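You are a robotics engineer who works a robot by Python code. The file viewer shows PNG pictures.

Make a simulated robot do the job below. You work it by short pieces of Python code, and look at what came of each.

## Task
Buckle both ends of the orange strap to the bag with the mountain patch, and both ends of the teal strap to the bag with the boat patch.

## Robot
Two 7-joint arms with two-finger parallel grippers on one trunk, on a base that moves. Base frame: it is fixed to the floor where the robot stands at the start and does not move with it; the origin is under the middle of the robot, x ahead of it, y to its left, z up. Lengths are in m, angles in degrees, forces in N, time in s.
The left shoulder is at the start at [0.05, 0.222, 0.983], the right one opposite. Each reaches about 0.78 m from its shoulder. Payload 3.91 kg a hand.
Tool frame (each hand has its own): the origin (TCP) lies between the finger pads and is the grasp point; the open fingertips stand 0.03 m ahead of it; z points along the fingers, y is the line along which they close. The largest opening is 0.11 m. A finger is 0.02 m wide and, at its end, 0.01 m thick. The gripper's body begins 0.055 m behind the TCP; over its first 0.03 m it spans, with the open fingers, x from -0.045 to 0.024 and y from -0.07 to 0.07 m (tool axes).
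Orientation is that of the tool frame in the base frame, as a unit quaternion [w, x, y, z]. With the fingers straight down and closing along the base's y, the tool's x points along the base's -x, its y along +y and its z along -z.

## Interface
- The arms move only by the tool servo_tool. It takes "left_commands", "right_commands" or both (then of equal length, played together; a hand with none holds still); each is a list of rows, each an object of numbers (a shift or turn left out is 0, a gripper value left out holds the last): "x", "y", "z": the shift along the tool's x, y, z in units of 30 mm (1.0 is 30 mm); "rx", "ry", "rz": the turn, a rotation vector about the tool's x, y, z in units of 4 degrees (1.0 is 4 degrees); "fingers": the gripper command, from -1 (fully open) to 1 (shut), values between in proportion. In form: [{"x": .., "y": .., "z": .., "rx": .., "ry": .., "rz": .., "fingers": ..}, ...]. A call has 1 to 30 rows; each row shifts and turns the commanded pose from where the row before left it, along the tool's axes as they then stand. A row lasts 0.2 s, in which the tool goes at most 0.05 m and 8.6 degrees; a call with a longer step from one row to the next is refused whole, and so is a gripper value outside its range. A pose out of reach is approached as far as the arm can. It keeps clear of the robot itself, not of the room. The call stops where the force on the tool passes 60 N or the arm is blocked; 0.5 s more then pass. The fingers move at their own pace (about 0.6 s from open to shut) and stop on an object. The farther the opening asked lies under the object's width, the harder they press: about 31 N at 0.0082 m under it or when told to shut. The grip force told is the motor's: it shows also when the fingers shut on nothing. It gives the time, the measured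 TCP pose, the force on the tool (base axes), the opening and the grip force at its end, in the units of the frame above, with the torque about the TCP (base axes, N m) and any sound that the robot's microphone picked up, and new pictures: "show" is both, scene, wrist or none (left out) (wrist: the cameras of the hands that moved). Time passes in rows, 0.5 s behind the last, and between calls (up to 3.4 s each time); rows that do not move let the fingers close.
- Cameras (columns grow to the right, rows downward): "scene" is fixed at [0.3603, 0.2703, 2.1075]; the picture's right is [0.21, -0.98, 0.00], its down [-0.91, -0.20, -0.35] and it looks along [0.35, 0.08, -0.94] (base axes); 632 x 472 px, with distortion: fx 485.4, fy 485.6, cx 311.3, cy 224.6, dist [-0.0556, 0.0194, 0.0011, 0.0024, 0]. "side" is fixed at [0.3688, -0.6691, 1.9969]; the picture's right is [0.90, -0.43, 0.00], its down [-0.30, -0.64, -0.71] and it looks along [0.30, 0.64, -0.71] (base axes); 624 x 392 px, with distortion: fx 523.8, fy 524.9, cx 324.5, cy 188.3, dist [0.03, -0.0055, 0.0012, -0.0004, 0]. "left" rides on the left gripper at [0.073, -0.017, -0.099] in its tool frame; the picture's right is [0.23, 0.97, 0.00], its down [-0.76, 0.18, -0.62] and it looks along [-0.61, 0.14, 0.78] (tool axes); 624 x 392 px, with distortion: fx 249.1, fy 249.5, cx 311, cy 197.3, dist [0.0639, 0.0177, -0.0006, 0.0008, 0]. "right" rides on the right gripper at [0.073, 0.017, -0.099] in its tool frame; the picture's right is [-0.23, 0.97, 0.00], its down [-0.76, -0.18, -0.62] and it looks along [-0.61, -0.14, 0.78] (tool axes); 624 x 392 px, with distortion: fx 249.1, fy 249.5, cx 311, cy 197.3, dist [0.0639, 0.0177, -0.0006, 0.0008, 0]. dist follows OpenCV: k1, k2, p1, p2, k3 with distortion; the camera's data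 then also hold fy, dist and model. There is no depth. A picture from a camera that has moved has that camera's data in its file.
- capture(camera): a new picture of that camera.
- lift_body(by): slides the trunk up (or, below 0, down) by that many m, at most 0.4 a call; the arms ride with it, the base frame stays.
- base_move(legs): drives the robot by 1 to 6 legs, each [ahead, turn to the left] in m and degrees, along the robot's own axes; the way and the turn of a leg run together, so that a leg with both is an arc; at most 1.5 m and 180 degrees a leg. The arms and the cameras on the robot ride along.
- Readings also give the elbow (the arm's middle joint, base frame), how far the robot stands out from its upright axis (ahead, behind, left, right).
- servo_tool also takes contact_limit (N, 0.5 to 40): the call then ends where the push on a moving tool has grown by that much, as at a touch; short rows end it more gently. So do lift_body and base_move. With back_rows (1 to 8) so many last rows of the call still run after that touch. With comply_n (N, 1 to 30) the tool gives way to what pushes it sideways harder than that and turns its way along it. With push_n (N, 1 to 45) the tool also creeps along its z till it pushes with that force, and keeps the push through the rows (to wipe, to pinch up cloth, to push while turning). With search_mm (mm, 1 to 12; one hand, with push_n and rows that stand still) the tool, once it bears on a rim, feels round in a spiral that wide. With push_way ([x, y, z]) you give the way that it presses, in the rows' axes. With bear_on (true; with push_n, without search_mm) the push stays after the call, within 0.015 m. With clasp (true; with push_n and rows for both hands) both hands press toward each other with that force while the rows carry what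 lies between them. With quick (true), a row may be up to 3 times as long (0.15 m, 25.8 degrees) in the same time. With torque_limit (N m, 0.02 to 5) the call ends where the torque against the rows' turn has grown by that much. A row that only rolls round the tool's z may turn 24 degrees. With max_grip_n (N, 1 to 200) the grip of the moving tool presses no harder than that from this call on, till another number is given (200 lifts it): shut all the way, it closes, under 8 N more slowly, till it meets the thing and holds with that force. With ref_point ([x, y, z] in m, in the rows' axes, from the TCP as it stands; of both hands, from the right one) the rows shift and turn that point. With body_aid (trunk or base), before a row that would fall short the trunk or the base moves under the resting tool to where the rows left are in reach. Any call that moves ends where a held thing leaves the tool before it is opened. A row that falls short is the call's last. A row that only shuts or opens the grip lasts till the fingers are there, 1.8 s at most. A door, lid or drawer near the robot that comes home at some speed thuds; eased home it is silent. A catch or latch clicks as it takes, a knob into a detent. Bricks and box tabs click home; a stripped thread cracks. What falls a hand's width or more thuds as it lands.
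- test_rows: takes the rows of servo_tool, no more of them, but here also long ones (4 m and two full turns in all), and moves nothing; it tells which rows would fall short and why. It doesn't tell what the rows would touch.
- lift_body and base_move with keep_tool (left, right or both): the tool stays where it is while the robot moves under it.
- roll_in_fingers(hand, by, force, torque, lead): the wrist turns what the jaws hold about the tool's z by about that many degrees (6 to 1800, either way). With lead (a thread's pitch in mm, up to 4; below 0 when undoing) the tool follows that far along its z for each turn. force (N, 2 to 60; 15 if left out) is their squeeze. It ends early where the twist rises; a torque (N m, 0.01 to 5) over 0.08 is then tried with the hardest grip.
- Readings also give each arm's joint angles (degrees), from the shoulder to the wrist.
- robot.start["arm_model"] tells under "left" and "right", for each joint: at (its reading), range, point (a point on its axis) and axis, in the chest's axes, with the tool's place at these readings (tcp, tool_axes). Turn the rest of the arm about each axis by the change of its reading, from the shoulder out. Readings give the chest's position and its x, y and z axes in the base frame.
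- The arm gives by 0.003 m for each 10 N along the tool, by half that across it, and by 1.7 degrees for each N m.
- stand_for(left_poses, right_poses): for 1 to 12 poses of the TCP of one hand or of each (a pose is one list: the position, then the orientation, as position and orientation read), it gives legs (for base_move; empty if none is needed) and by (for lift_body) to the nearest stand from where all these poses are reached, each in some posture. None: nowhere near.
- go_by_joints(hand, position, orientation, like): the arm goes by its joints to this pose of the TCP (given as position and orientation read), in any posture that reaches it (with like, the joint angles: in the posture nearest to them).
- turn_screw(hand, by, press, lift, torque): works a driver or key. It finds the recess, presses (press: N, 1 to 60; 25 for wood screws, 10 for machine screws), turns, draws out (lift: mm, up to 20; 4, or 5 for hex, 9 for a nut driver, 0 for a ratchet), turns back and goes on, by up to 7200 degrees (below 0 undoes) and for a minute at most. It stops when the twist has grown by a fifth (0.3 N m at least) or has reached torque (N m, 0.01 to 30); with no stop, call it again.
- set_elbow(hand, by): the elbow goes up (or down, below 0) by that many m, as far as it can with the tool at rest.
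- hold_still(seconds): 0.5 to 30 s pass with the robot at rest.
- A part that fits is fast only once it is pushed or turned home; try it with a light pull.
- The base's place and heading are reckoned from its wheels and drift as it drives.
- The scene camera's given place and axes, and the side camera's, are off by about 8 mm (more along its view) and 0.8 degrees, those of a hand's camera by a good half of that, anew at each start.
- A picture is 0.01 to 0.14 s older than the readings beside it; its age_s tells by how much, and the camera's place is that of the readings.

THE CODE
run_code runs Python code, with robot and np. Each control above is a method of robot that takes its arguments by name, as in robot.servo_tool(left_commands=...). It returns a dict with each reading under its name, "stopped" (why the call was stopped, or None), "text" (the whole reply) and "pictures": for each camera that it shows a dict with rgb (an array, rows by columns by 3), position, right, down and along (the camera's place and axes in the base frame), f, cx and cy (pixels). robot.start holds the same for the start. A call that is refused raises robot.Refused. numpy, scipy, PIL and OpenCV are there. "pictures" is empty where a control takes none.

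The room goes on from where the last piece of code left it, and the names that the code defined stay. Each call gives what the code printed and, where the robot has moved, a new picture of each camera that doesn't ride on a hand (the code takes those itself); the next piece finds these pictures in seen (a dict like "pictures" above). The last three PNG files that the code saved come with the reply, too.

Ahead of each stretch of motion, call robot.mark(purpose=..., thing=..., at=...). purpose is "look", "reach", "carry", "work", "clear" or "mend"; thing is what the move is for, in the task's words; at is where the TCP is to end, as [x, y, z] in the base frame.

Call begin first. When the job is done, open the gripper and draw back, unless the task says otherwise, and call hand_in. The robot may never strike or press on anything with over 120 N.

Request:
begin()

```text
The code runs in /workdir/runs/start0.
time_s: 0.0
left_position: [0.3846, 0.2199, 1.1083]
left_orientation: [0.0, 0.0, 1.0, 0.0]
left_wrist_force: [0.1, -0.1, 0.4]
left_torque: [0.0, 0.02, -0.02]
left_width: 0.1101
left_grip_force: 0.1
left_joint angles: [140.6, 41.1, -101.0, 85.2, -52.7, 115.2, -131.1]
left_elbow: [0.2021, 0.4032, 1.1625]
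right_position: [0.3926, -0.0909, 1.178]
right_orientation: [0.0, 0.001, 1.0, -0.001]
right_wrist_force: [0.1, -0.1, 0.0]
right_torque: [0.0, 0.0, -0.01]
right_width: 0.1101
right_grip_force: 0.0
right_joint angles: [148.5, 12.5, -111.2, 58.1, -37.8, 115.2, -133.2]
right_elbow: [0.2128, -0.2704, 1.2273]
trunk travel left (down, up): [-0.225, 0.257]
robot x, y, heading: [0.0042, -0.0008, -0.3]
stands out: [0.441, 0.293, 0.471, 0.341]
chest position: [-0.0001, 0.0008, 0.9829]
chest axes: [[1.0, 0.0, 0.0], [0.0, 1.0, 0.0], [0.0, 0.0, 1.0]]
at 0 s; pictures: scene, side
```

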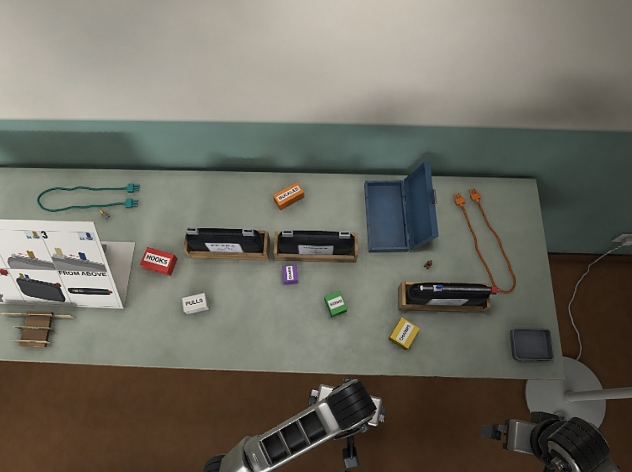

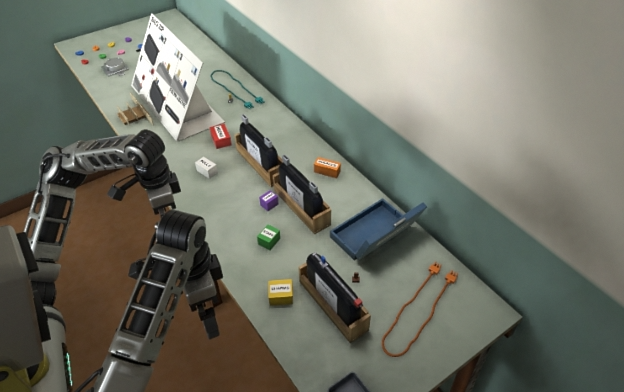

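```python
from PIL import Image
import cv2, os
print(robot.start.keys())
print(robot.start['pictures'].keys())
for k,v in robot.start['pictures'].items():
    print(k,{a:b for a,b in v.items() if a!='rgb'})
print(robot.start['arm_model'])
def save(p,name,box=None,s=1):
    im=Image.fromarray(p['rgb'] if isinstance(p,dict) else p)
    if box: im=im.crop(box)
    im=im.resize((int(im.width*s),int(im.height*s)),Image.LANCZOS)
    im.save(name)
S=robot.start['pictures']
save(S['scene'],'a.png',(0,160,316,370),4)
save(S['scene'],'b.png',(260,150,576,380),4)
save(S['side'],'c.png',(60,0,480,392),3)
print(os.getcwd())
```

```text
dict_keys(['stopped', 'text', 'time_s', 'left_position', 'left_orientation', 'left_wrist_force', 'left_torque', 'left_width', 'left_grip_force', 'left_joint angles', 'left_elbow', 'right_position', 'right_orientation', 'right_wrist_force', 'right_torque', 'right_width', 'right_grip_force', 'right_joint angles', 'right_elbow', 'trunk travel left (down, up)', 'robot x, y, heading', 'stands out', 'chest position', 'chest axes', 'pictures', 'arm_model'])
dict_keys(['scene', 'right', 'left', 'side'])
scene {'position': array([0.3603, 0.2703, 2.1075]), 'right': array([ 0.2147, -0.9767,  0.    ]), 'down': array([-0.9133, -0.2008, -0.3545]), 'along': array([ 0.3462,  0.0761, -0.9351]), 'f': 485.4, 'cx': 311.3, 'cy': 224.6, 'fy': 485.6, 'dist': array([-0.0556,  0.0194,  0.0011,  0.0024,  0.    ]), 'model': 'radial', 'age_s': 0.023}
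right {'position': array([ 0.3197, -0.0749,  1.2756]), 'right': array([2.292e-01, 9.734e-01, 4.000e-04]), 'down': array([ 0.7613, -0.1795,  0.623 ]), 'along': array([ 0.6065, -0.1424, -0.7822]), 'f': 249.1, 'cx': 311.0, 'cy': 197.3, 'fy': 249.5, 'dist': array([ 0.0639,  0.0177, -0.0006,  0.0008,  0.    ]), 'model': 'radial', 'age_s': 0.05}
left {'position': array([0.3112, 0.2059, 1.2062]), 'right': array([-0.2271,  0.9739, -0.0013]), 'down': array([0.7605, 0.1781, 0.6245]), 'along': array([ 0.6084,  0.1409, -0.7811]), 'f': 249.1, 'cx': 311.0, 'cy': 197.3, 'fy': 249.5, 'dist': array([ 0.0639,  0.0177, -0.0006,  0.0008,  0.    ]), 'model': 'radial', 'age_s': 0.023}
side {'position': array([ 0.3688, -0.6691,  1.9969]), 'right': array([ 0.9045, -0.4264,  0.    ]), 'down': array([-0.301 , -0.6386, -0.7083]), 'along': array([ 0.302 ,  0.6406, -0.706 ]), 'f': 523.8, 'cx': 324.5, 'cy': 188.3, 'fy': 524.9, 'dist': array([ 0.03  , -0.0055,  0.0012, -0.0004,  0.    ]), 'model': 'radial', 'age_s': 0.041}
{'left': {'at': [140.63, 41.14, -100.98, 85.2, -52.7, 115.16, -131.1], 'range': [[-66.0, 170.0], [-23.0, 147.0], [-147.0, 147.0], [2.0, 144.0], [-164.0, 164.0], [-115.0, 115.0], [-172.0, 172.0]], 'point': [[0.05, 0.1578, 0.0], [0.05, 0.2222, 0.0], [0.0927, 0.281, 0.052], [0.2033, 0.4033, 0.1808], [0.2667, 0.3548, 0.231], [0.3832, 0.2213, 0.3144], [0.3833, 0.2212, 0.2594]], 'axis': [[0.0, -1.0, 0.0], [-0.773, 0.0, 0.6344], [-0.4777, -0.6579, -0.5821], [0.6794, 0.1434, -0.7196], [-0.5949, 0.6817, -0.4258], [0.7534, 0.6576, 0.0002], [-0.0006, 0.0004, 1.0]], 'slides': [False, False, False, False, False, False, False], 'tcp': [0.3834, 0.2212, 0.1244], 'tool_axes': [[-1.0, -0.0004, -0.0006], [-0.0004, 1.0, -0.0004], [0.0006, -0.0004, -1.0]]}, 'right': {'at': [148.49, 12.5, -111.16, 58.09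, -37.77, 115.16, -133.21], 'range': [[-66.0, 170.0], [-23.0, 147.0], [-147.0, 147.0], [2.0, 144.0], [-164.0, 164.0], [-115.0, 115.0], [-172.0, 172.0]], 'point': [[0.05, -0.1578, 0.0], [0.05, -0.2222, 0.0], [0.0956, -0.2416, 0.0743], [0.2101, -0.2684, 0.2474], [0.2716, -0.2211, 0.3009], [0.3931, -0.0921, 0.3843], [0.3931, -0.0921, 0.3293]], 'axis': [[0.0, -1.0, 0.0], [0.8526, 0.0, -0.5226], [0.5102, -0.2164, 0.8324], [-0.7543, 0.3524, 0.554], [0.6204, 0.6585, 0.4259], [-0.7278, 0.6858, -0.0002], [0.0007, 0.0005, -1.0]], 'slides': [False, False, False, False, False, False, False], 'tcp': [0.3932, -0.092, 0.1943], 'tool_axes': [[-1.0, 0.0015, -0.0007], [0.0015, 1.0, 0.0005], [0.0007, 0.0005, -1.0]]}}
/workdir/runs/start0
at 0 s; pictures: a.png, b.png, c.png
```

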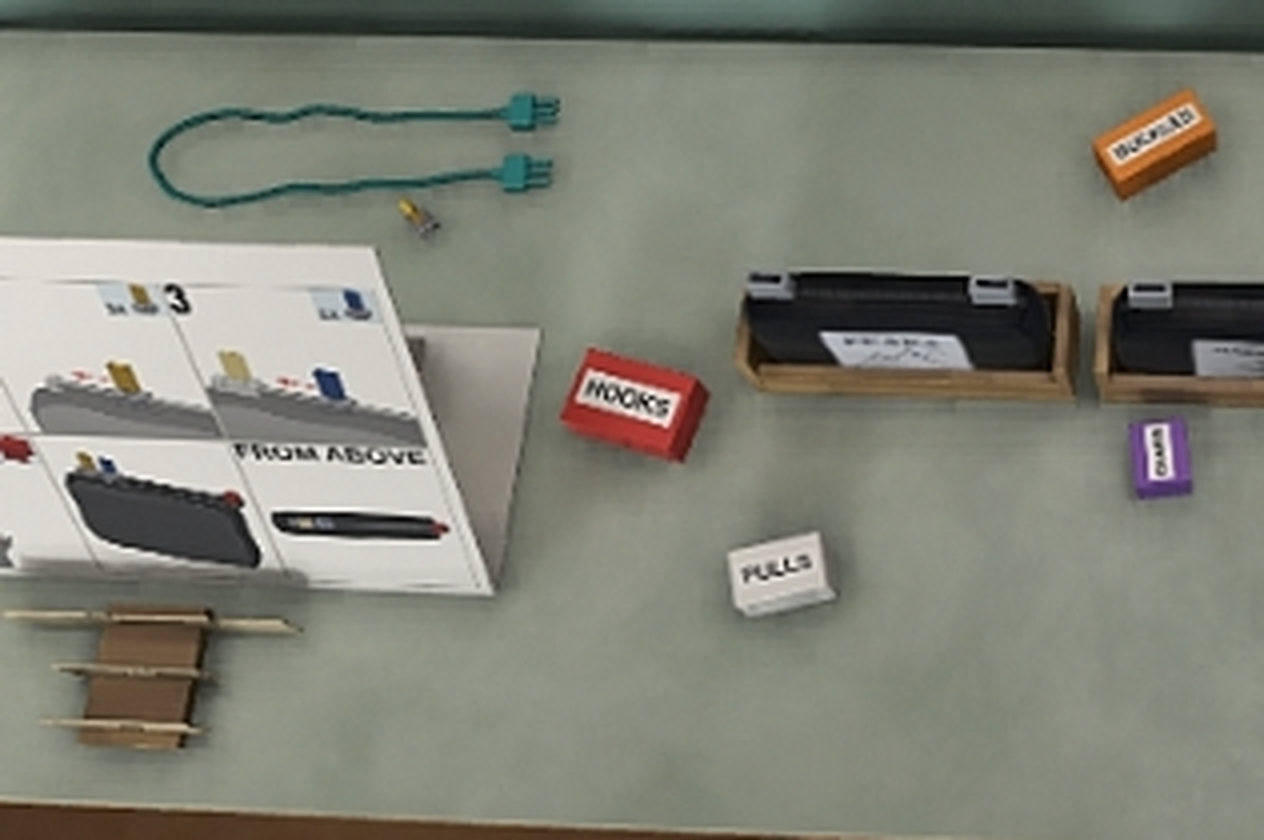

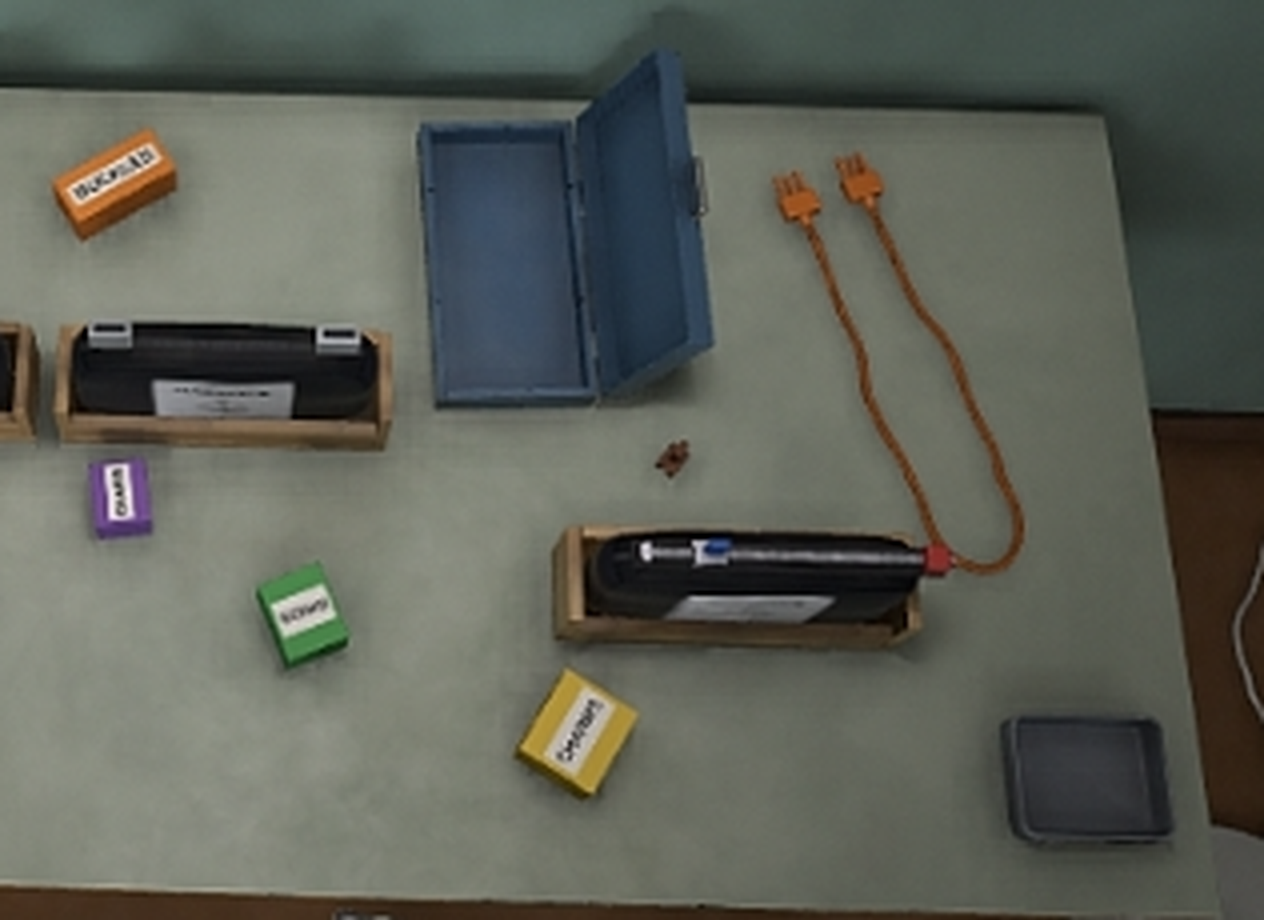

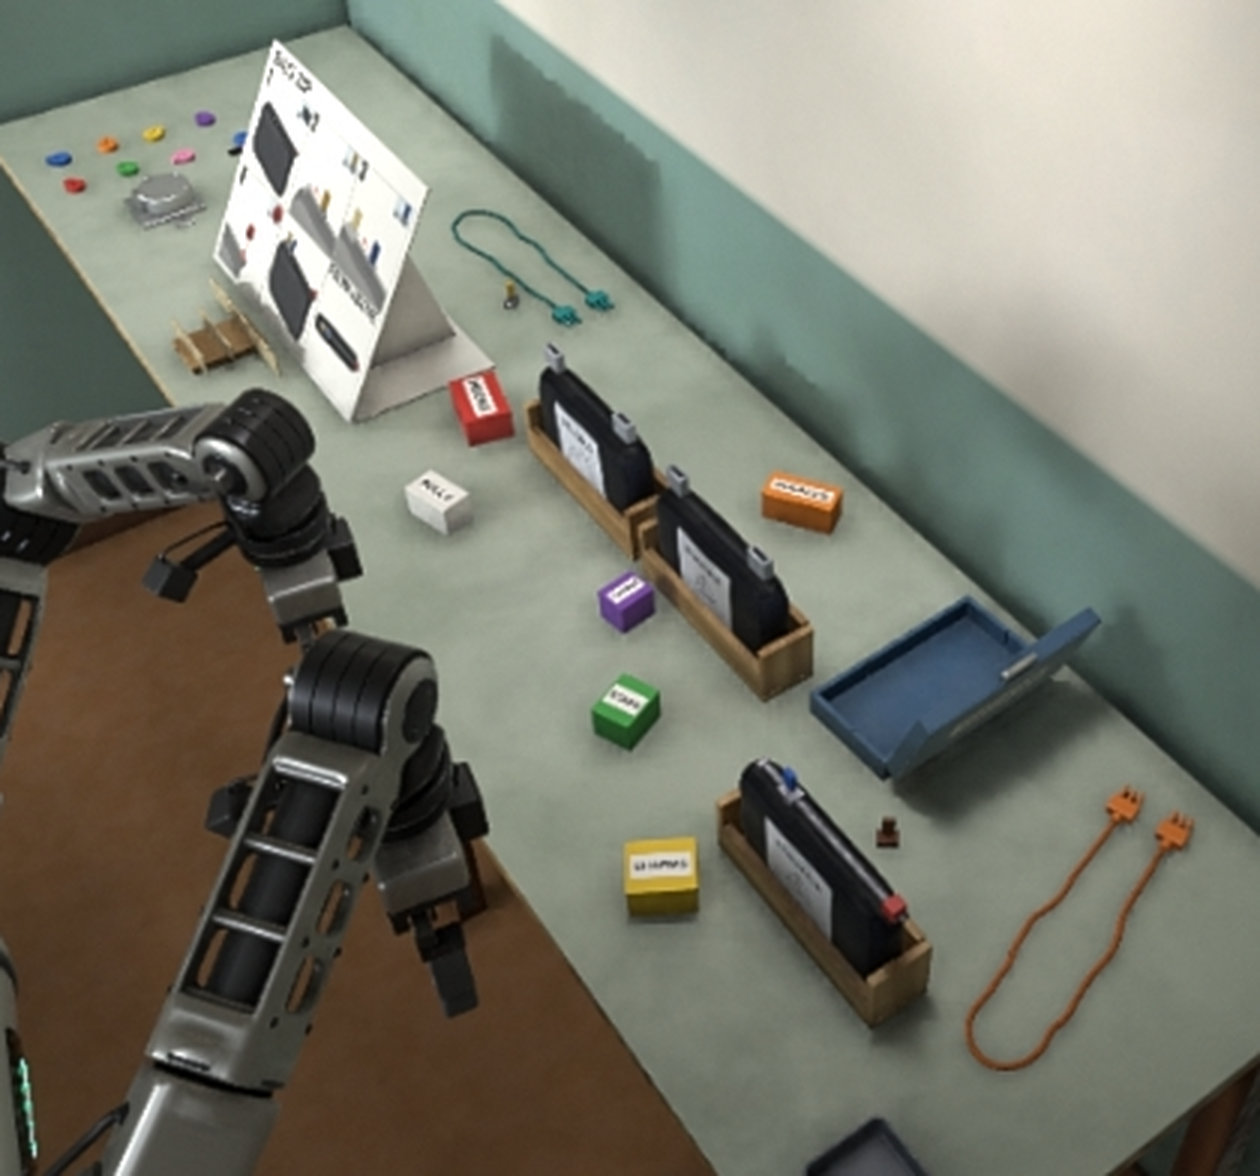

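```python
save(S['left'],'a.png',None,2)
save(S['right'],'b.png',None,2)
save(S['scene'],'c.png',(175,215,370,275),7)
```

```text
at 0 s; pictures: a.png, b.png, c.png
```

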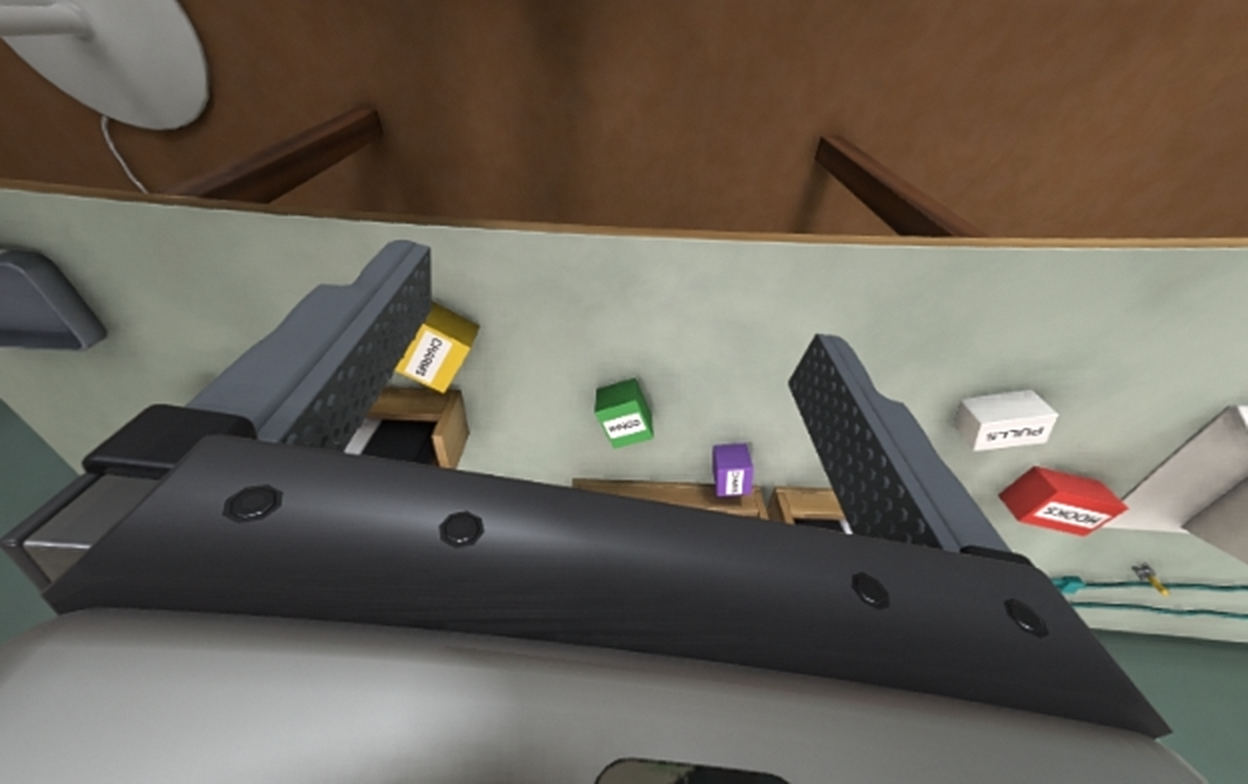

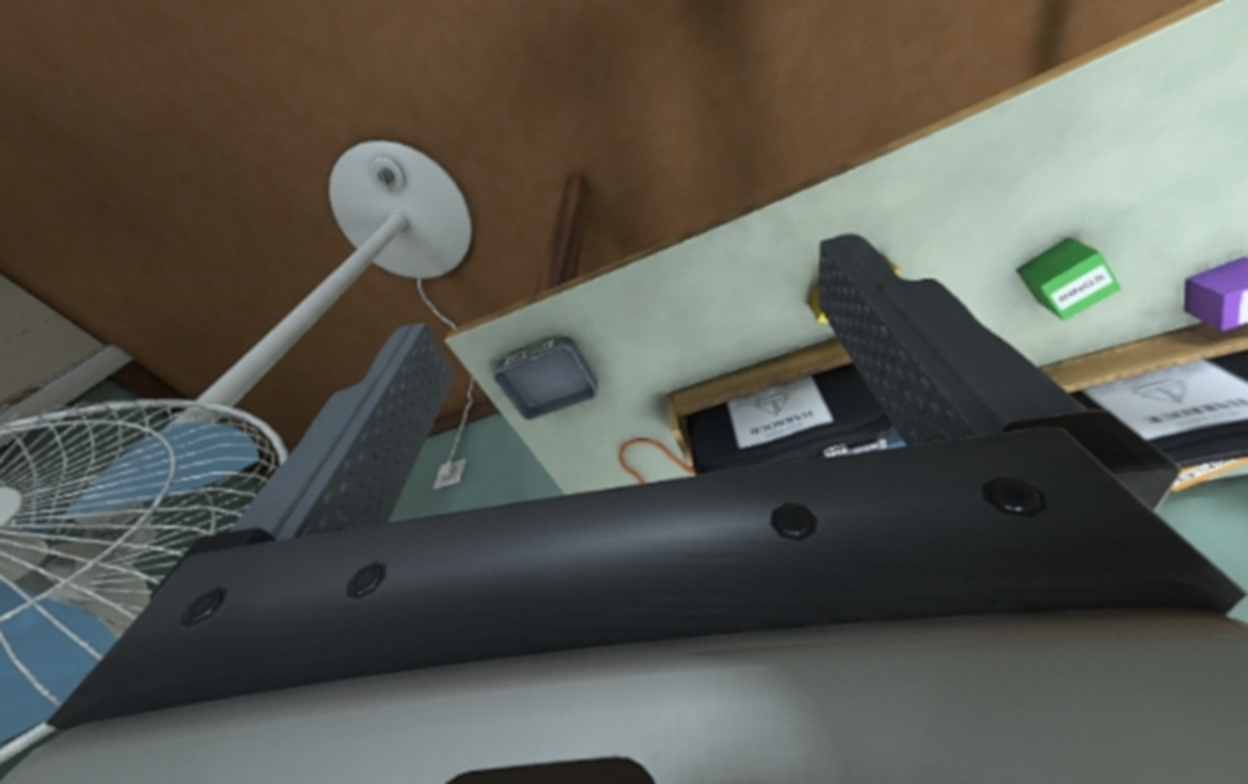

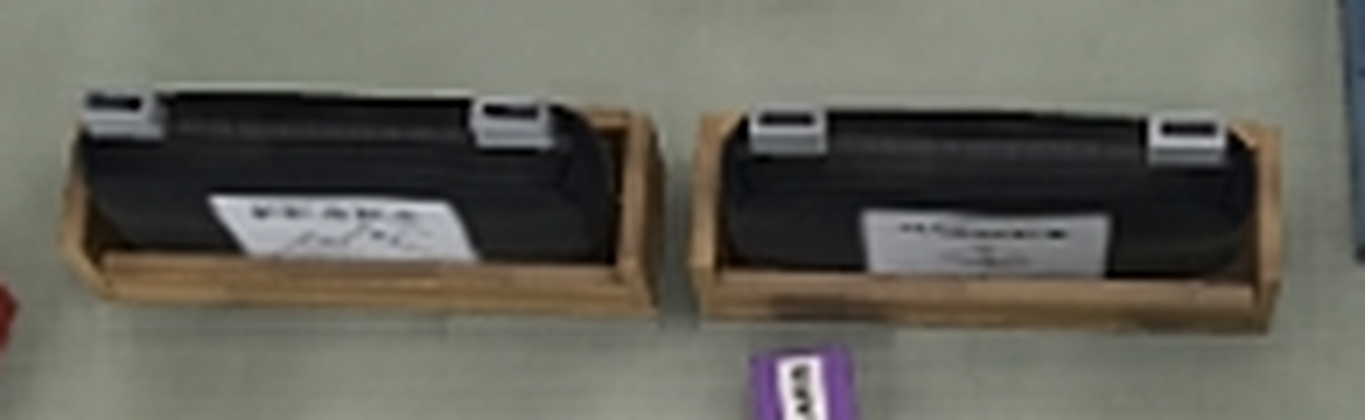

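```python
from scipy.spatial.transform import Rotation as Rot
from scipy.optimize import least_squares
from PIL import ImageDraw
def Kd(p): return np.array([[p['f'],0,p['cx']],[0,p['fy'],p['cy']],[0,0,1.]]), np.array(p['dist'],float)
def Rc(p): return np.array([p['right'],p['down'],p['along']],float)
def ray(p,uv):
    K,d=Kd(p)
    n=cv2.undistortPointsIter(np.array([[uv]],float),K,d,None,None,(3,100,1e-10))[0,0]
    v=Rc(p).T@np.array([n[0],n[1],1.]); return np.array(p['position'],float),v/np.linalg.norm(v)
def proj(p,X):
    K,d=Kd(p); X=np.atleast_2d(X)
    Xc=(X-np.array(p['position']))@Rc(p).T
    return cv2.projectPoints(Xc.reshape(-1,1,3).astype(float),np.zeros(3),np.zeros(3),K,d)[0].reshape(-1,2)
def onz(p,uv,z):
    o,v=ray(p,uv); return o+v*(z-o[2])/v[2]
def tri(obs):
    A=np.zeros((3,3));b=np.zeros(3);rs=[]
    for p,uv in obs:
        o,v=ray(p,uv);M=np.eye(3)-np.outer(v,v);A+=M;b+=M@o;rs.append((o,M))
    X=np.linalg.solve(A,b); return X,[round(float(np.linalg.norm(M@(X-o))),4) for o,M in rs]
def zoom(p,box,s,step=10,interp=Image.BICUBIC,gain=1.0,pts=None):
    a=p['rgb'] if isinstance(p,dict) else p
    if gain!=1: a=(255*(a/255.)**(1/gain)).astype(np.uint8)
    im=Image.fromarray(a).crop(box); im=im.resize((im.width*s,im.height*s),interp)
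    d=ImageDraw.Draw(im)
    for u in range((box[0]+step-1)//step*step,box[2],step):
        x=(u-box[0]+.5)*s; d.line([(x,0),(x,8)],fill='yellow'); d.text((x+2,8),str(u),fill='yellow')
    for v in range((box[1]+step-1)//step*step,box[3],step):
        y=(v-box[1]+.5)*s; d.line([(0,y),(8,y)],fill='yellow'); d.text((10,y-5),str(v),fill='yellow')
    if pts is not None:
        for u,v in pts:
            x=(u-box[0]+.5)*s;y=(v-box[1]+.5)*s; d.ellipse([x-2,y-2,x+2,y+2],fill='red')
    return im
def mont(ims,name,cols=2):
    w=max(i.width for i in ims);h=max(i.height for i in ims)
    M=Image.new('RGB',(w*cols,h*((len(ims)+cols-1)//cols)))
    for k,i in enumerate(ims): M.paste(i,((k%cols)*w,(k//cols)*h))
    M.save(name)
def avgcap(cam,n=8):
    ps=[robot.capture(camera=cam) for _ in range(n)]
    ps=[q['pictures'][cam] for q in ps]
    p=dict(ps[-1]); p['rgb']=np.mean([q['rgb'].astype(float) for q in ps],0).round().astype(np.uint8); return p
r=robot.capture(camera='scene'); print(r.keys(), r['text'])
sc=avgcap('scene'); sd=avgcap('side')
mont([zoom(sc,(110,175,160,215),12),zoom(sd,(235,85,285,125),12),zoom(sc,(445,180,495,220),12),zoom(sd,(420,252,470,292),12)],'a.png')
mont([zoom(sc,(180,215,270,265),8),zoom(sd,(225,105,315,175),8),zoom(sc,(270,215,360,265),8),zoom(sd,(265,145,355,215),8)],'b.png')
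```

```text
dict_keys(['stopped', 'text', 'taken', 'pictures']) taken
at 0 s; pictures: a.png, b.png
```

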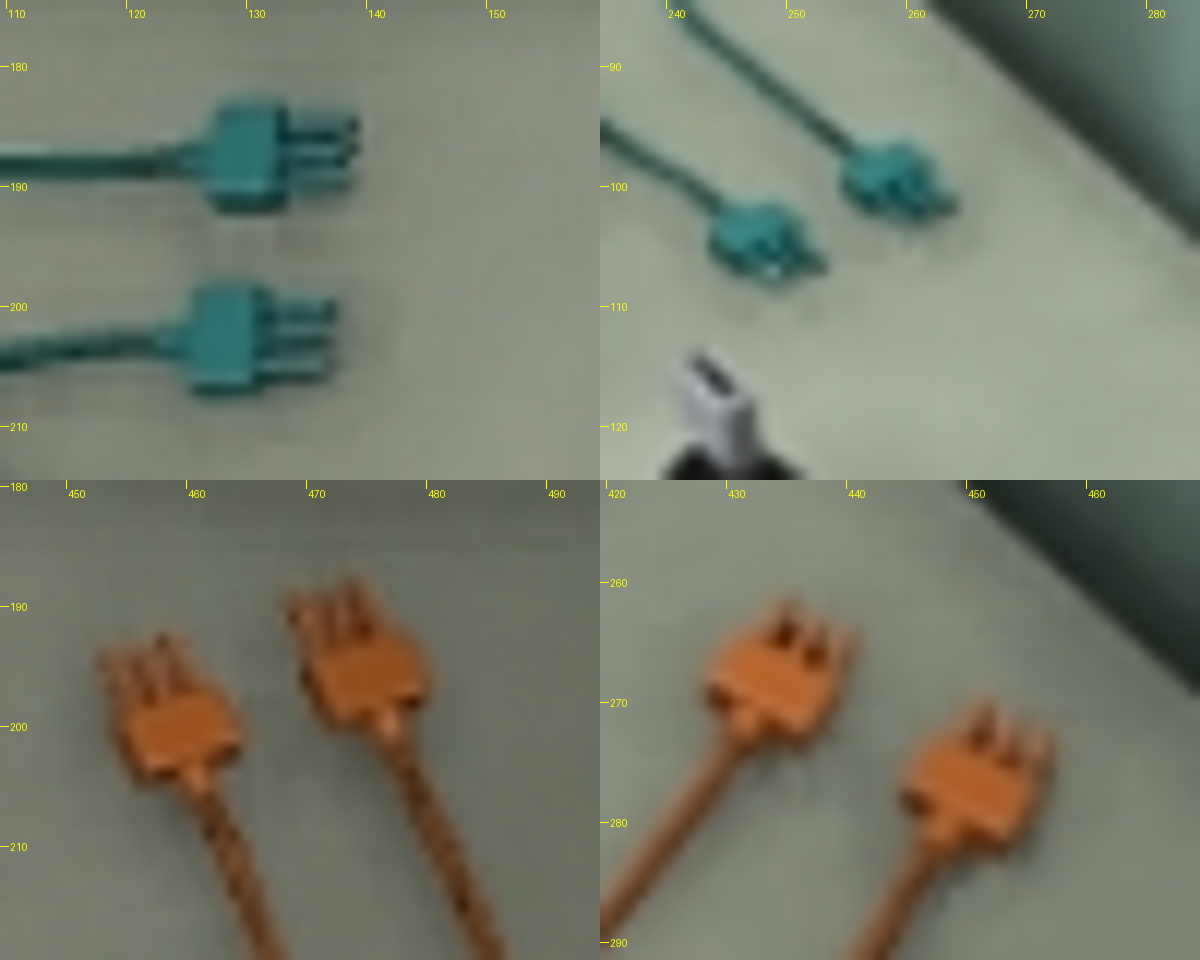

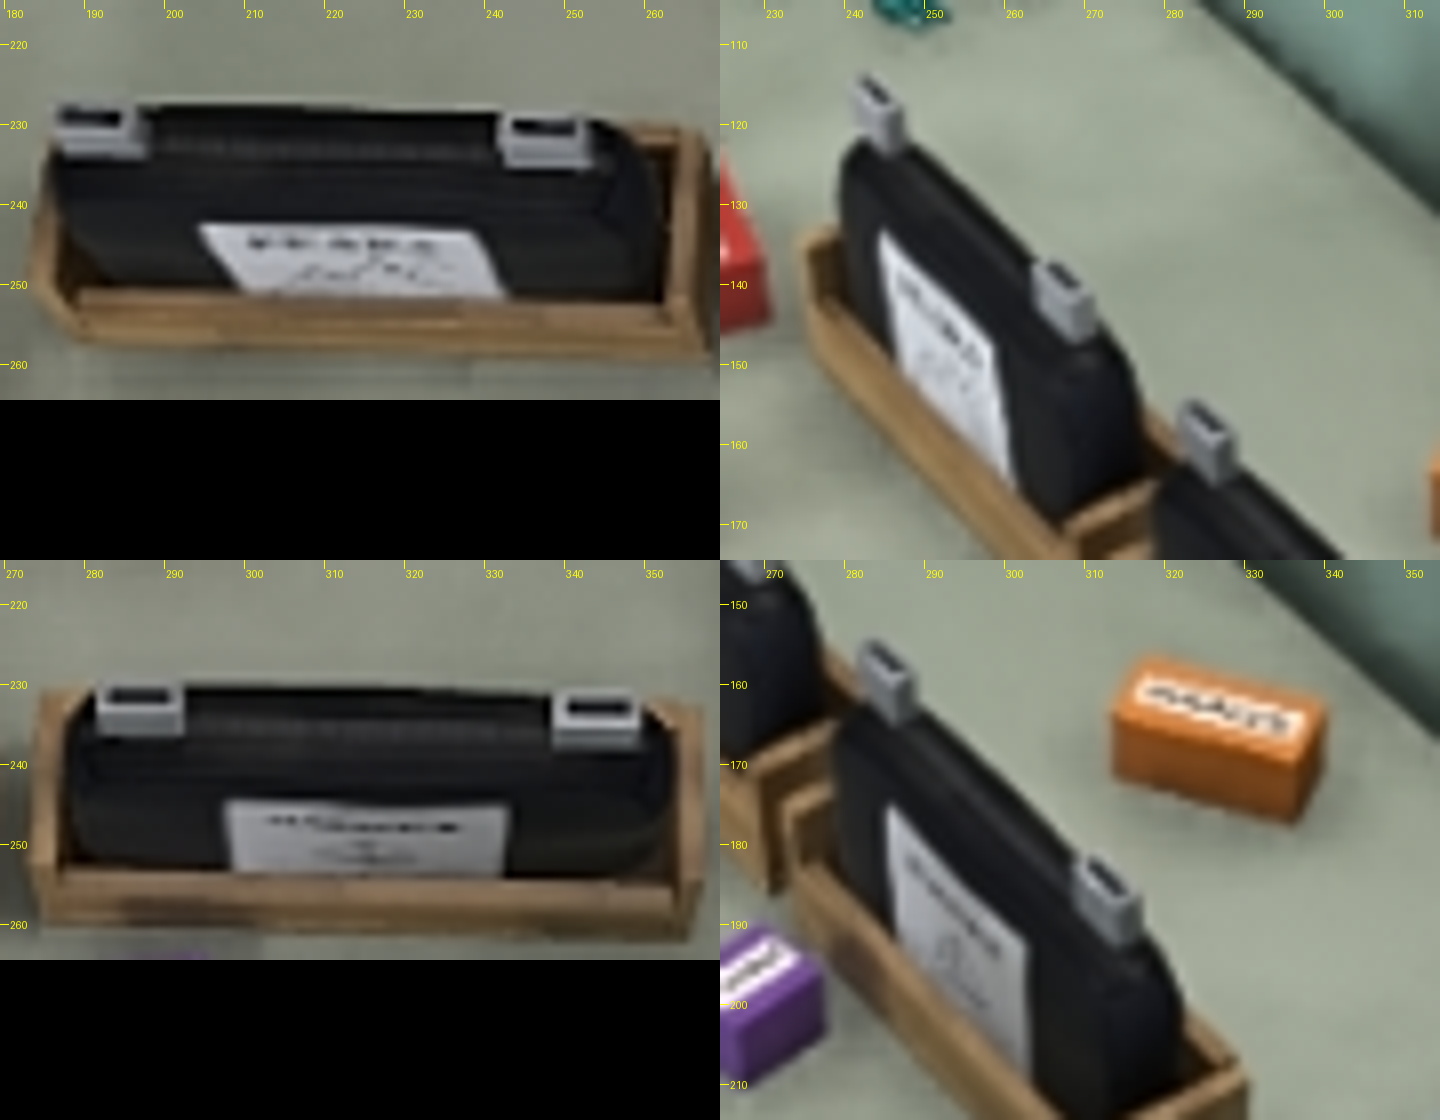

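```python
P={'tealFar':((129.8,187),(258.2,98.6)),'tealNear':((128.2,202.2),(247.3,103.6)),
'orL':((459.6,200.3),(433.6,268.3)),'orR':((475.3,195.6),(450,277.2)),
'M1':((190.6,229.1),(243.6,115.9)),'M2':((247.4,230.4),(266.9,138.5)),'B1':((286.8,231.4),(284.6,156.5)),'B2':((344,232.8),(312.2,183.8)),
'cornerFarR':((536,178.8),(523,318)),
'orangeLoop':((506,293),(395,356)),'tealLoop':((38,200),(214,72)),
'lidtopfar':((427,163),(424,204)),'sheetTR':((94,222),(203,62)),'sheetBR':((123.5,308.5),(178,139.5)),
'yellowpull':((103,212),(230.5,97)),'brown':((428,264),(356,277)),'zipred':((494,290),(358,302)),'zipblue':((439,286.5),(323,259)),
'boxBuckles':((288.5,194),(327,164))}
G={}
for k,(a,b) in P.items():
    X,e=tri([(sc,a),(sd,b)]);G[k]=X;print(k,X.round(4),e)
```

```text
tealFar [0.8347 0.9133 0.8433] [0.0051, 0.0051]
tealNear [0.7877 0.901  0.8433] [0.0046, 0.0046]
orL [ 0.9956 -0.0242  0.8422] [0.0032, 0.0032]
orR [ 1.0195 -0.0669  0.8421] [0.0026, 0.0026]
M1 [0.7042 0.6515 0.9846] [0.0038, 0.0038]
M2 [0.7302 0.5119 0.9873] [0.0037, 0.0037]
B1 [0.7492 0.4168 0.9843] [0.0033, 0.0033]
B2 [0.7752 0.2785 0.9851] [0.003, 0.003]
cornerFarR [ 1.1192 -0.2412  0.8314] [0.0028, 0.0028]
orangeLoop [ 0.7718 -0.1868  0.8137] [0.0125, 0.0125]
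tealLoop [0.74   1.1693 0.8369] [0.0049, 0.0049]
lidtopfar [1.0266 0.1001 0.9607] [0.0037, 0.0037]
sheetTR [0.6425 0.8383 1.0905] [0.0053, 0.0053]
sheetBR [0.4999 0.8087 0.8407] [0.009, 0.009]
yellowpull [0.7419 0.9585 0.8497] [0.005, 0.005]
brown [0.7907 0.0396 0.8423] [0.0052, 0.0052]
zipred [ 0.7165 -0.1014  0.9699] [0.0044, 0.0044]
zipblue [0.692  0.0327 0.9844] [0.0038, 0.0038]
boxBuckles [0.9023 0.4539 0.8637] [0.0051, 0.0051]
at 0 s; pictures: none, as the robot has not moved
```

```python
th=np.radians(10.8); U=np.array([np.cos(th),np.sin(th),0]); V=np.array([-np.sin(th),np.cos(th),0]); Z=np.array([0,0,1.])
T=np.array([U,V,Z])
for k,X in G.items(): print(k,(T@X).round(3))
zt=0.833
for uv in [(0,360),(150,365),(300,372),(560,378),(0,168),(160,170),(350,174),(536,178.8)]:
    print(uv,(T@onz(sc,uv,zt)).round(3))
def ortho(p,z,u0,u1,v0,v1,res=0.0015):
    us=np.arange(u1,u0,-res);vs=np.arange(v1,v0,-res)
    UU,VV=np.meshgrid(us,vs,indexing='ij')
    X=UU[...,None]*U+VV[...,None]*V+z*Z
    uv=proj(p,X.reshape(-1,3)).reshape(len(us),len(vs),2).astype(np.float32)
    im=Image.fromarray(cv2.remap(p['rgb'],uv[...,0],uv[...,1],cv2.INTER_CUBIC))
    d=ImageDraw.Draw(im)
    for u in np.arange(np.ceil(u0*10)/10,u1,0.1):
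        y=(u1-u)/res; d.line([(0,y),(im.width,y)],fill=(255,255,0),width=1); d.text((2,y),'%.1f'%u,fill='red')
    for v in np.arange(np.ceil(v0*10)/10,v1,0.1):
        x=(v1-v)/res; d.line([(x,0),(x,im.height)],fill=(255,255,0)); d.text((x+2,2),'%.1f'%v,fill='red')
    return im
mont([ortho(sc,zt,0.3,1.2,-0.7,1.3),ortho(sd,zt,0.3,1.2,-0.7,1.3)],'a.png',1)
save(sd,'b.png',(0,100,260,392),4)
save(sc,'c.png',(160,330,632,472),3)
Lp=S['left'];Rp=S['right']
for p,uv in [(Lp,(186,60)),(Lp,(412,73)),(Rp,(288,90)),(Rp,(195,88)),(Rp,(200,104))]:
    print('floor',(T@onz(p,uv,0)).round(3))
```

```text
tealFar [0.991 0.741 0.843]
tealNear [0.943 0.737 0.843]
orL [ 0.973 -0.21   0.842]
orR [ 0.989 -0.257  0.842]
M1 [0.814 0.508 0.985]
M2 [0.813 0.366 0.987]
B1 [0.814 0.269 0.984]
B2 [0.814 0.128 0.985]
cornerFarR [ 1.054 -0.447  0.831]
orangeLoop [ 0.723 -0.328  0.814]
tealLoop [0.946 1.01  0.837]
lidtopfar [ 1.027 -0.094  0.961]
sheetTR [0.788 0.703 1.09 ]
sheetBR [0.643 0.701 0.841]
yellowpull [0.908 0.803 0.85 ]
brown [ 0.784 -0.109  0.842]
zipred [ 0.685 -0.234  0.97 ]
zipblue [ 0.686 -0.098  0.984]
boxBuckles [0.971 0.277 0.864]
(0, 360) [0.489 1.012 0.833]
(150, 365) [0.493 0.614 0.833]
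(300, 372) [0.489 0.229 0.833]
(560, 378) [ 0.489 -0.431  0.833]
(0, 168) [1.044 1.157 0.833]
(160, 170) [1.048 0.664 0.833]
(350, 174) [1.049 0.103 0.833]
(536, 178.8) [ 1.05  -0.444  0.833]
floor [ 0.594 -0.373  0.   ]
floor [0.601 0.592 0.   ]
floor [ 0.579 -0.379  0.   ]
floor [ 0.397 -0.781  0.   ]
floor [ 0.464 -0.809  0.   ]
at 0 s; pictures: a.png, b.png, c.png
```

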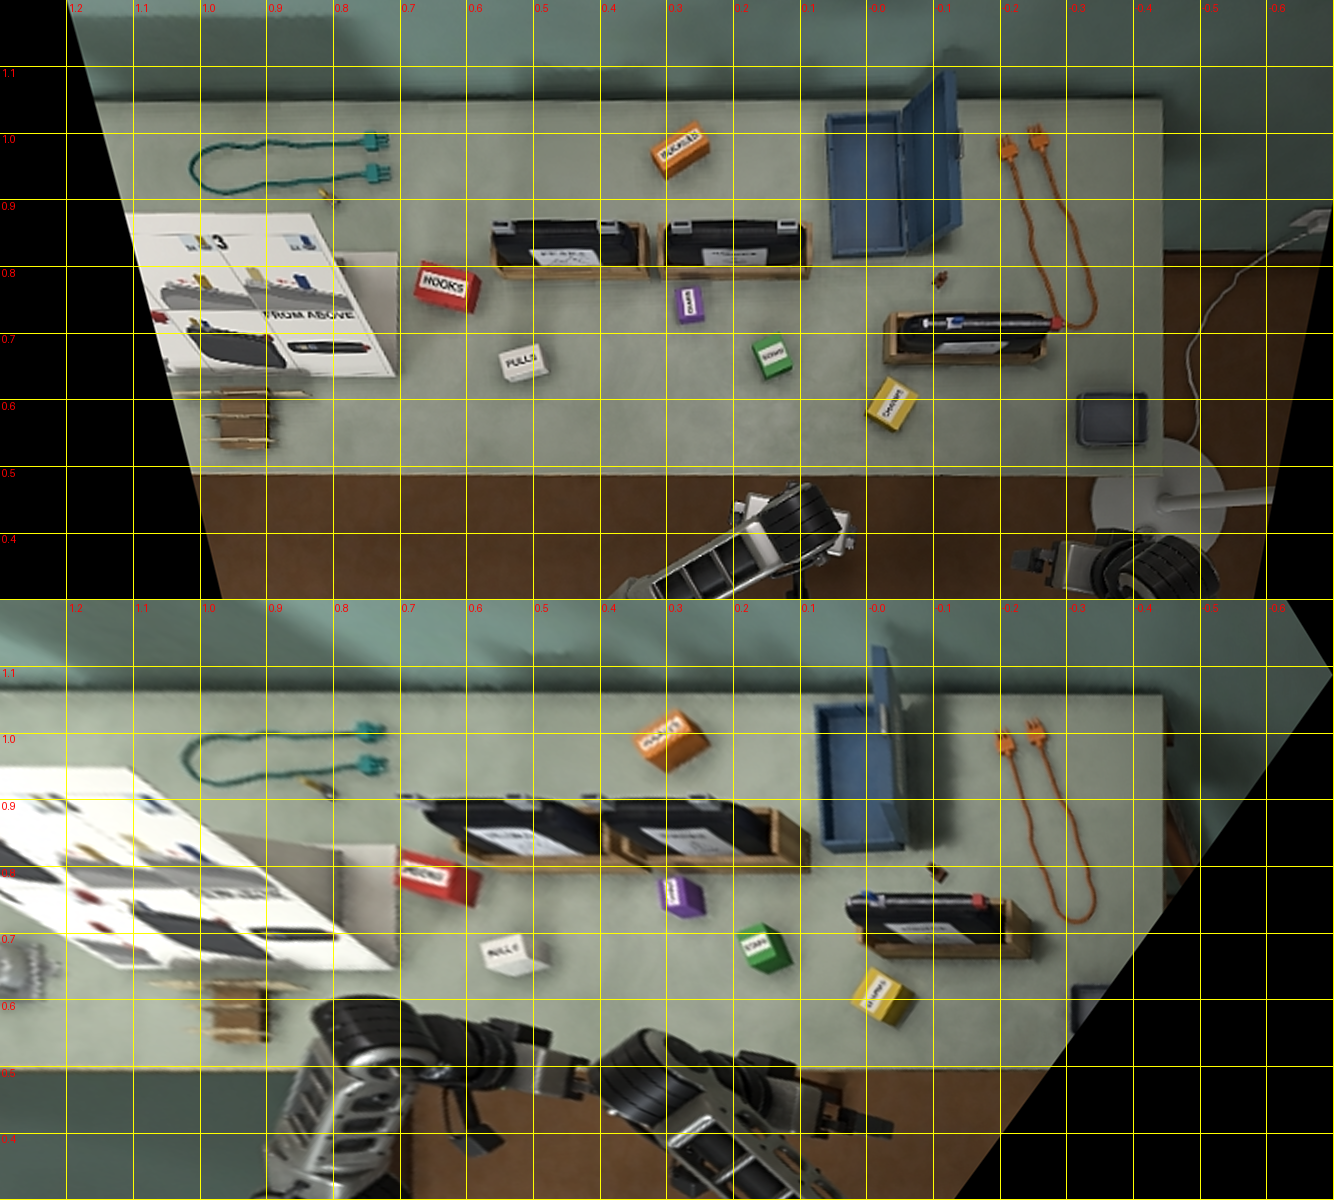

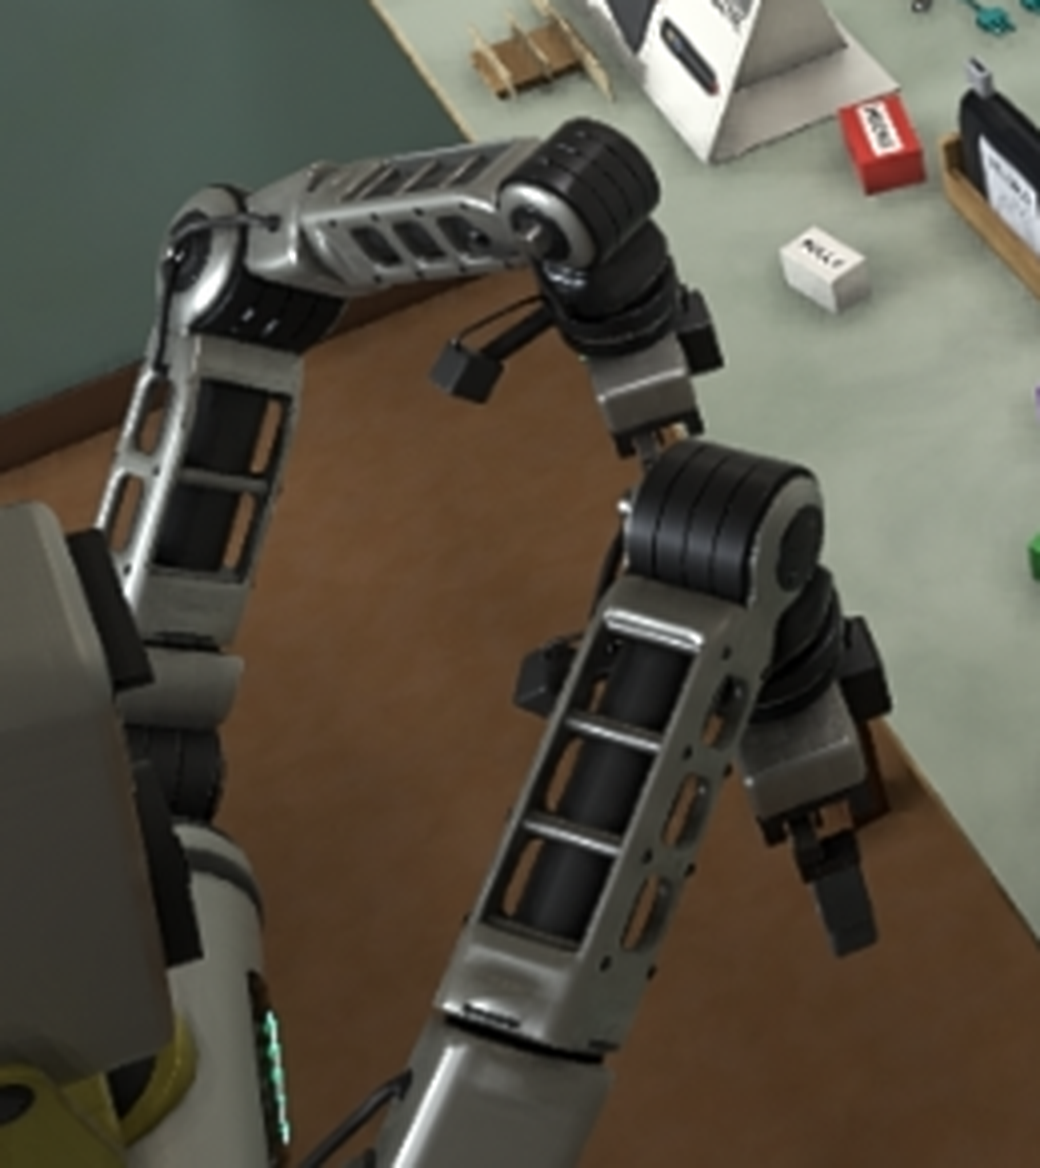

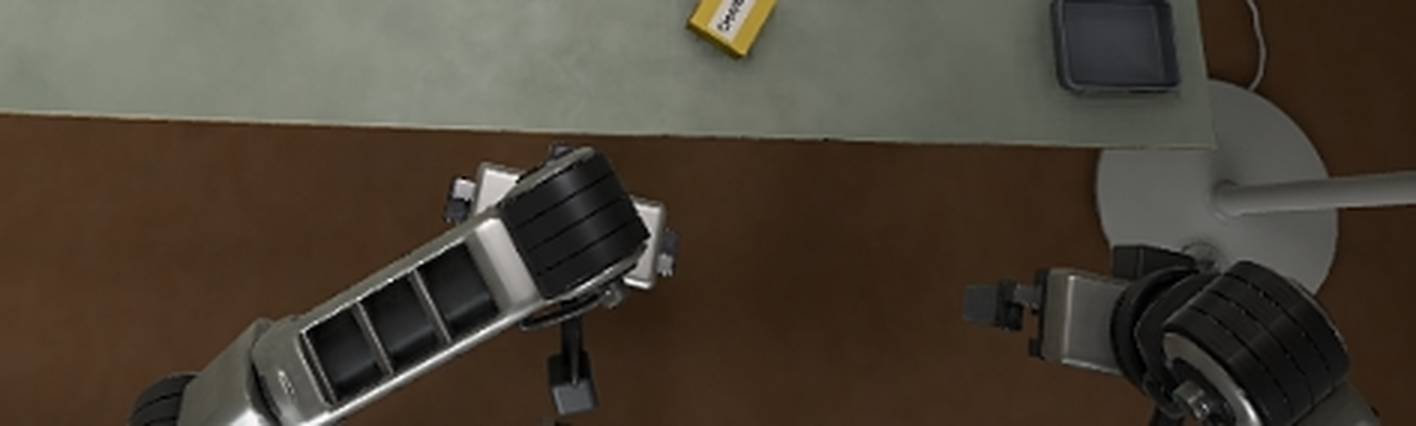

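```python
AM=robot.start['arm_model']
def fk(hand,q,full=False):
    m=AM[hand];R=np.eye(3);t=np.zeros(3);pts=[];axs=[]
    for i in range(7):
        p=np.array(m['point'][i]);a=np.array(m['axis'][i]);a=a/np.linalg.norm(a)
        pts.append(R@p+t);axs.append(R@a)
        Ri=Rot.from_rotvec(a*np.radians(q[i]-m['at'][i])).as_matrix()
        t=R@(p-Ri@p)+t;R=R@Ri
    tcp=R@np.array(m['tcp'])+t; Rt=R@np.array(m['tool_axes']).T
    return (tcp,Rt,np.array(pts),np.array(axs)) if full else (tcp,Rt)
for h in ('left','right'):
    print(h,fk(h,np.zeros(7),True))
ims=[]
im=Image.fromarray(sd['rgb']).resize((1872,1176),Image.BICUBIC);d=ImageDraw.Draw(im)
for rad,z,c in [(0.29,0.0,'red'),(0.29,0.3,'orange'),(0.15,0.83,'cyan'),(0.12,0.98,'yellow'),(0.2,0.6,'magenta')]:
    a=np.linspace(-np.pi,np.pi,100);X=np.c_[rad*np.cos(a),rad*np.sin(a),z+0*a]
    d.line([tuple(x) for x in (proj(sd,X)+.5)*3],fill=c)
im.crop((0,400,900,1176)).save('a.png')
def quat(R):
    q=Rot.from_matrix(R).as_quat();return [float(q[3]),float(q[0]),float(q[1]),float(q[2])]
def Rq(q): return Rot.from_quat([q[1],q[2],q[3],q[0]]).as_matrix()
def Rpick(head,a):
    p=np.cos(np.radians(head))*U+np.sin(np.radians(head))*V; a=np.radians(a)
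    z=np.sin(a)*p-np.cos(a)*Z; x=-np.cos(a)*p-np.sin(a)*Z
    return np.array([x,np.cross(z,x),z]).T
for nm,hd,h in [('orL',20,'left'),('orR',20,'right'),('tealNear',-88,'right'),('tealNear',-88,'left'),('tealFar',-90,'right')]:
    for a in (0,35):
        R=Rpick(hd,a);pos=G[nm]-0.025*R[:,2]
        r=robot.stand_for(**{h+'_poses':[list(map(float,pos))+quat(R)]});print(nm,h,a,r['text'])
```

```text
left (array([ 0.04985144,  0.22232456, -0.77563195]), array([[-1.00000023e+00, -2.24190939e-04,  8.37447776e-05],
       [-2.23945691e-04,  1.00000013e+00,  6.25788318e-05],
       [-8.39187899e-05,  6.28000493e-05, -1.00000025e+00]]), array([[ 0.05      ,  0.1578    ,  0.        ],
       [ 0.05      ,  0.2222    ,  0.        ],
       [ 0.04997285,  0.22221556, -0.08935731],
       [ 0.06989087,  0.22223628, -0.29764164],
       [ 0.04992428,  0.22224595, -0.38980012],
       [ 0.04991934,  0.22225787, -0.58563183],
       [ 0.04982113,  0.22226211, -0.64063193]]), array([[ 0.00000000e+00, -1.00000000e+00,  0.00000000e+00],
       [ 9.99999995e-01,  0.00000000e+00, -9.90894624e-05],
       [ 7.69479398e-05, -5.51857121e-05,  9.99999996e-01],
       [ 7.43877824e-05, -9.99999995e-01, -6.82724683e-05],
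       [-4.13338457e-05, -5.46748537e-05,  9.99999998e-01],
       [ 1.00766448e-04, -9.99999994e-01, -5.15706511e-05],
       [-8.37447559e-05, -6.25788155e-05,  9.99999995e-01]]))
right (array([ 0.05011873, -0.22223981, -0.77555913]), array([[-1.00000136e+00,  4.77233823e-05,  1.16104379e-04],
       [ 4.73740553e-05,  1.00000125e+00,  6.75365785e-06],
       [-1.16854174e-04,  5.70920510e-06, -1.00000036e+00]]), array([[ 0.05      , -0.1578    ,  0.        ],
       [ 0.05      , -0.2222    ,  0.        ],
       [ 0.04995661, -0.22227156, -0.08930959],
       [ 0.07001757, -0.22233922, -0.29761142],
       [ 0.0500039 , -0.22224849, -0.38970504],
       [ 0.0500448 , -0.22226444, -0.58555909],
       [ 0.0500976 , -0.22227323, -0.64055907]]), array([[ 0.00000000e+00, -1.00000000e+00,  0.00000000e+00],
       [-9.99999998e-01,  0.00000000e+00, -6.70613265e-05],
       [ 8.27808526e-05,  4.30978925e-05, -9.99999996e-01],
       [-2.85075702e-05, -9.99999996e-01, -8.94780957e-05],
       [ 1.07146696e-04,  5.31946683e-05, -9.99999993e-01],
       [-8.62039919e-05, -9.99999995e-01, -4.02034091e-05],
       [ 1.16104336e-04,  6.75365535e-06, -9.99999993e-01]]))
orL left 0 legs: [[0.0, -14.0], [0.3092, 0.0], [0.0, -46.0]]
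by: 0.1
orL left 35 legs: [[0.0, -26.6], [0.3354, 0.0], [0.0, -3.4]]
by: 0.0
orR right 0 legs: [[0.3, 0.0], [0.0, 60.0]]
by: 0.0
orR right 35 legs: [[0.375, 0.0], [0.0, 15.0]]
by: 0.0
tealNear right 0 legs: [[0.0, 80.5], [0.9124, 0.0], [0.0, -20.5]]
by: -0.1
tealNear right 35 legs: [[0.0, 80.5], [0.9124, 0.0], [0.0, -20.5]]
by: -0.1
tealNear left 0 legs: [[0.0, 63.4], [0.5031, 0.0], [0.0, -93.4]]
by: 0.1
tealNear left 35 legs: [[0.0, 79.7], [0.8385, 0.0], [0.0, -109.7]]
by: 0.0
tealFar right 0 legs: [[0.0, 79.7], [0.8385, 0.0], [0.0, 10.3]]
by: 0.0
tealFar right 35 legs: [[0.0, 79.7], [0.8385, 0.0], [0.0, 10.3]]
by: 0.0
at 0 s; pictures: scene, side, a.png
```

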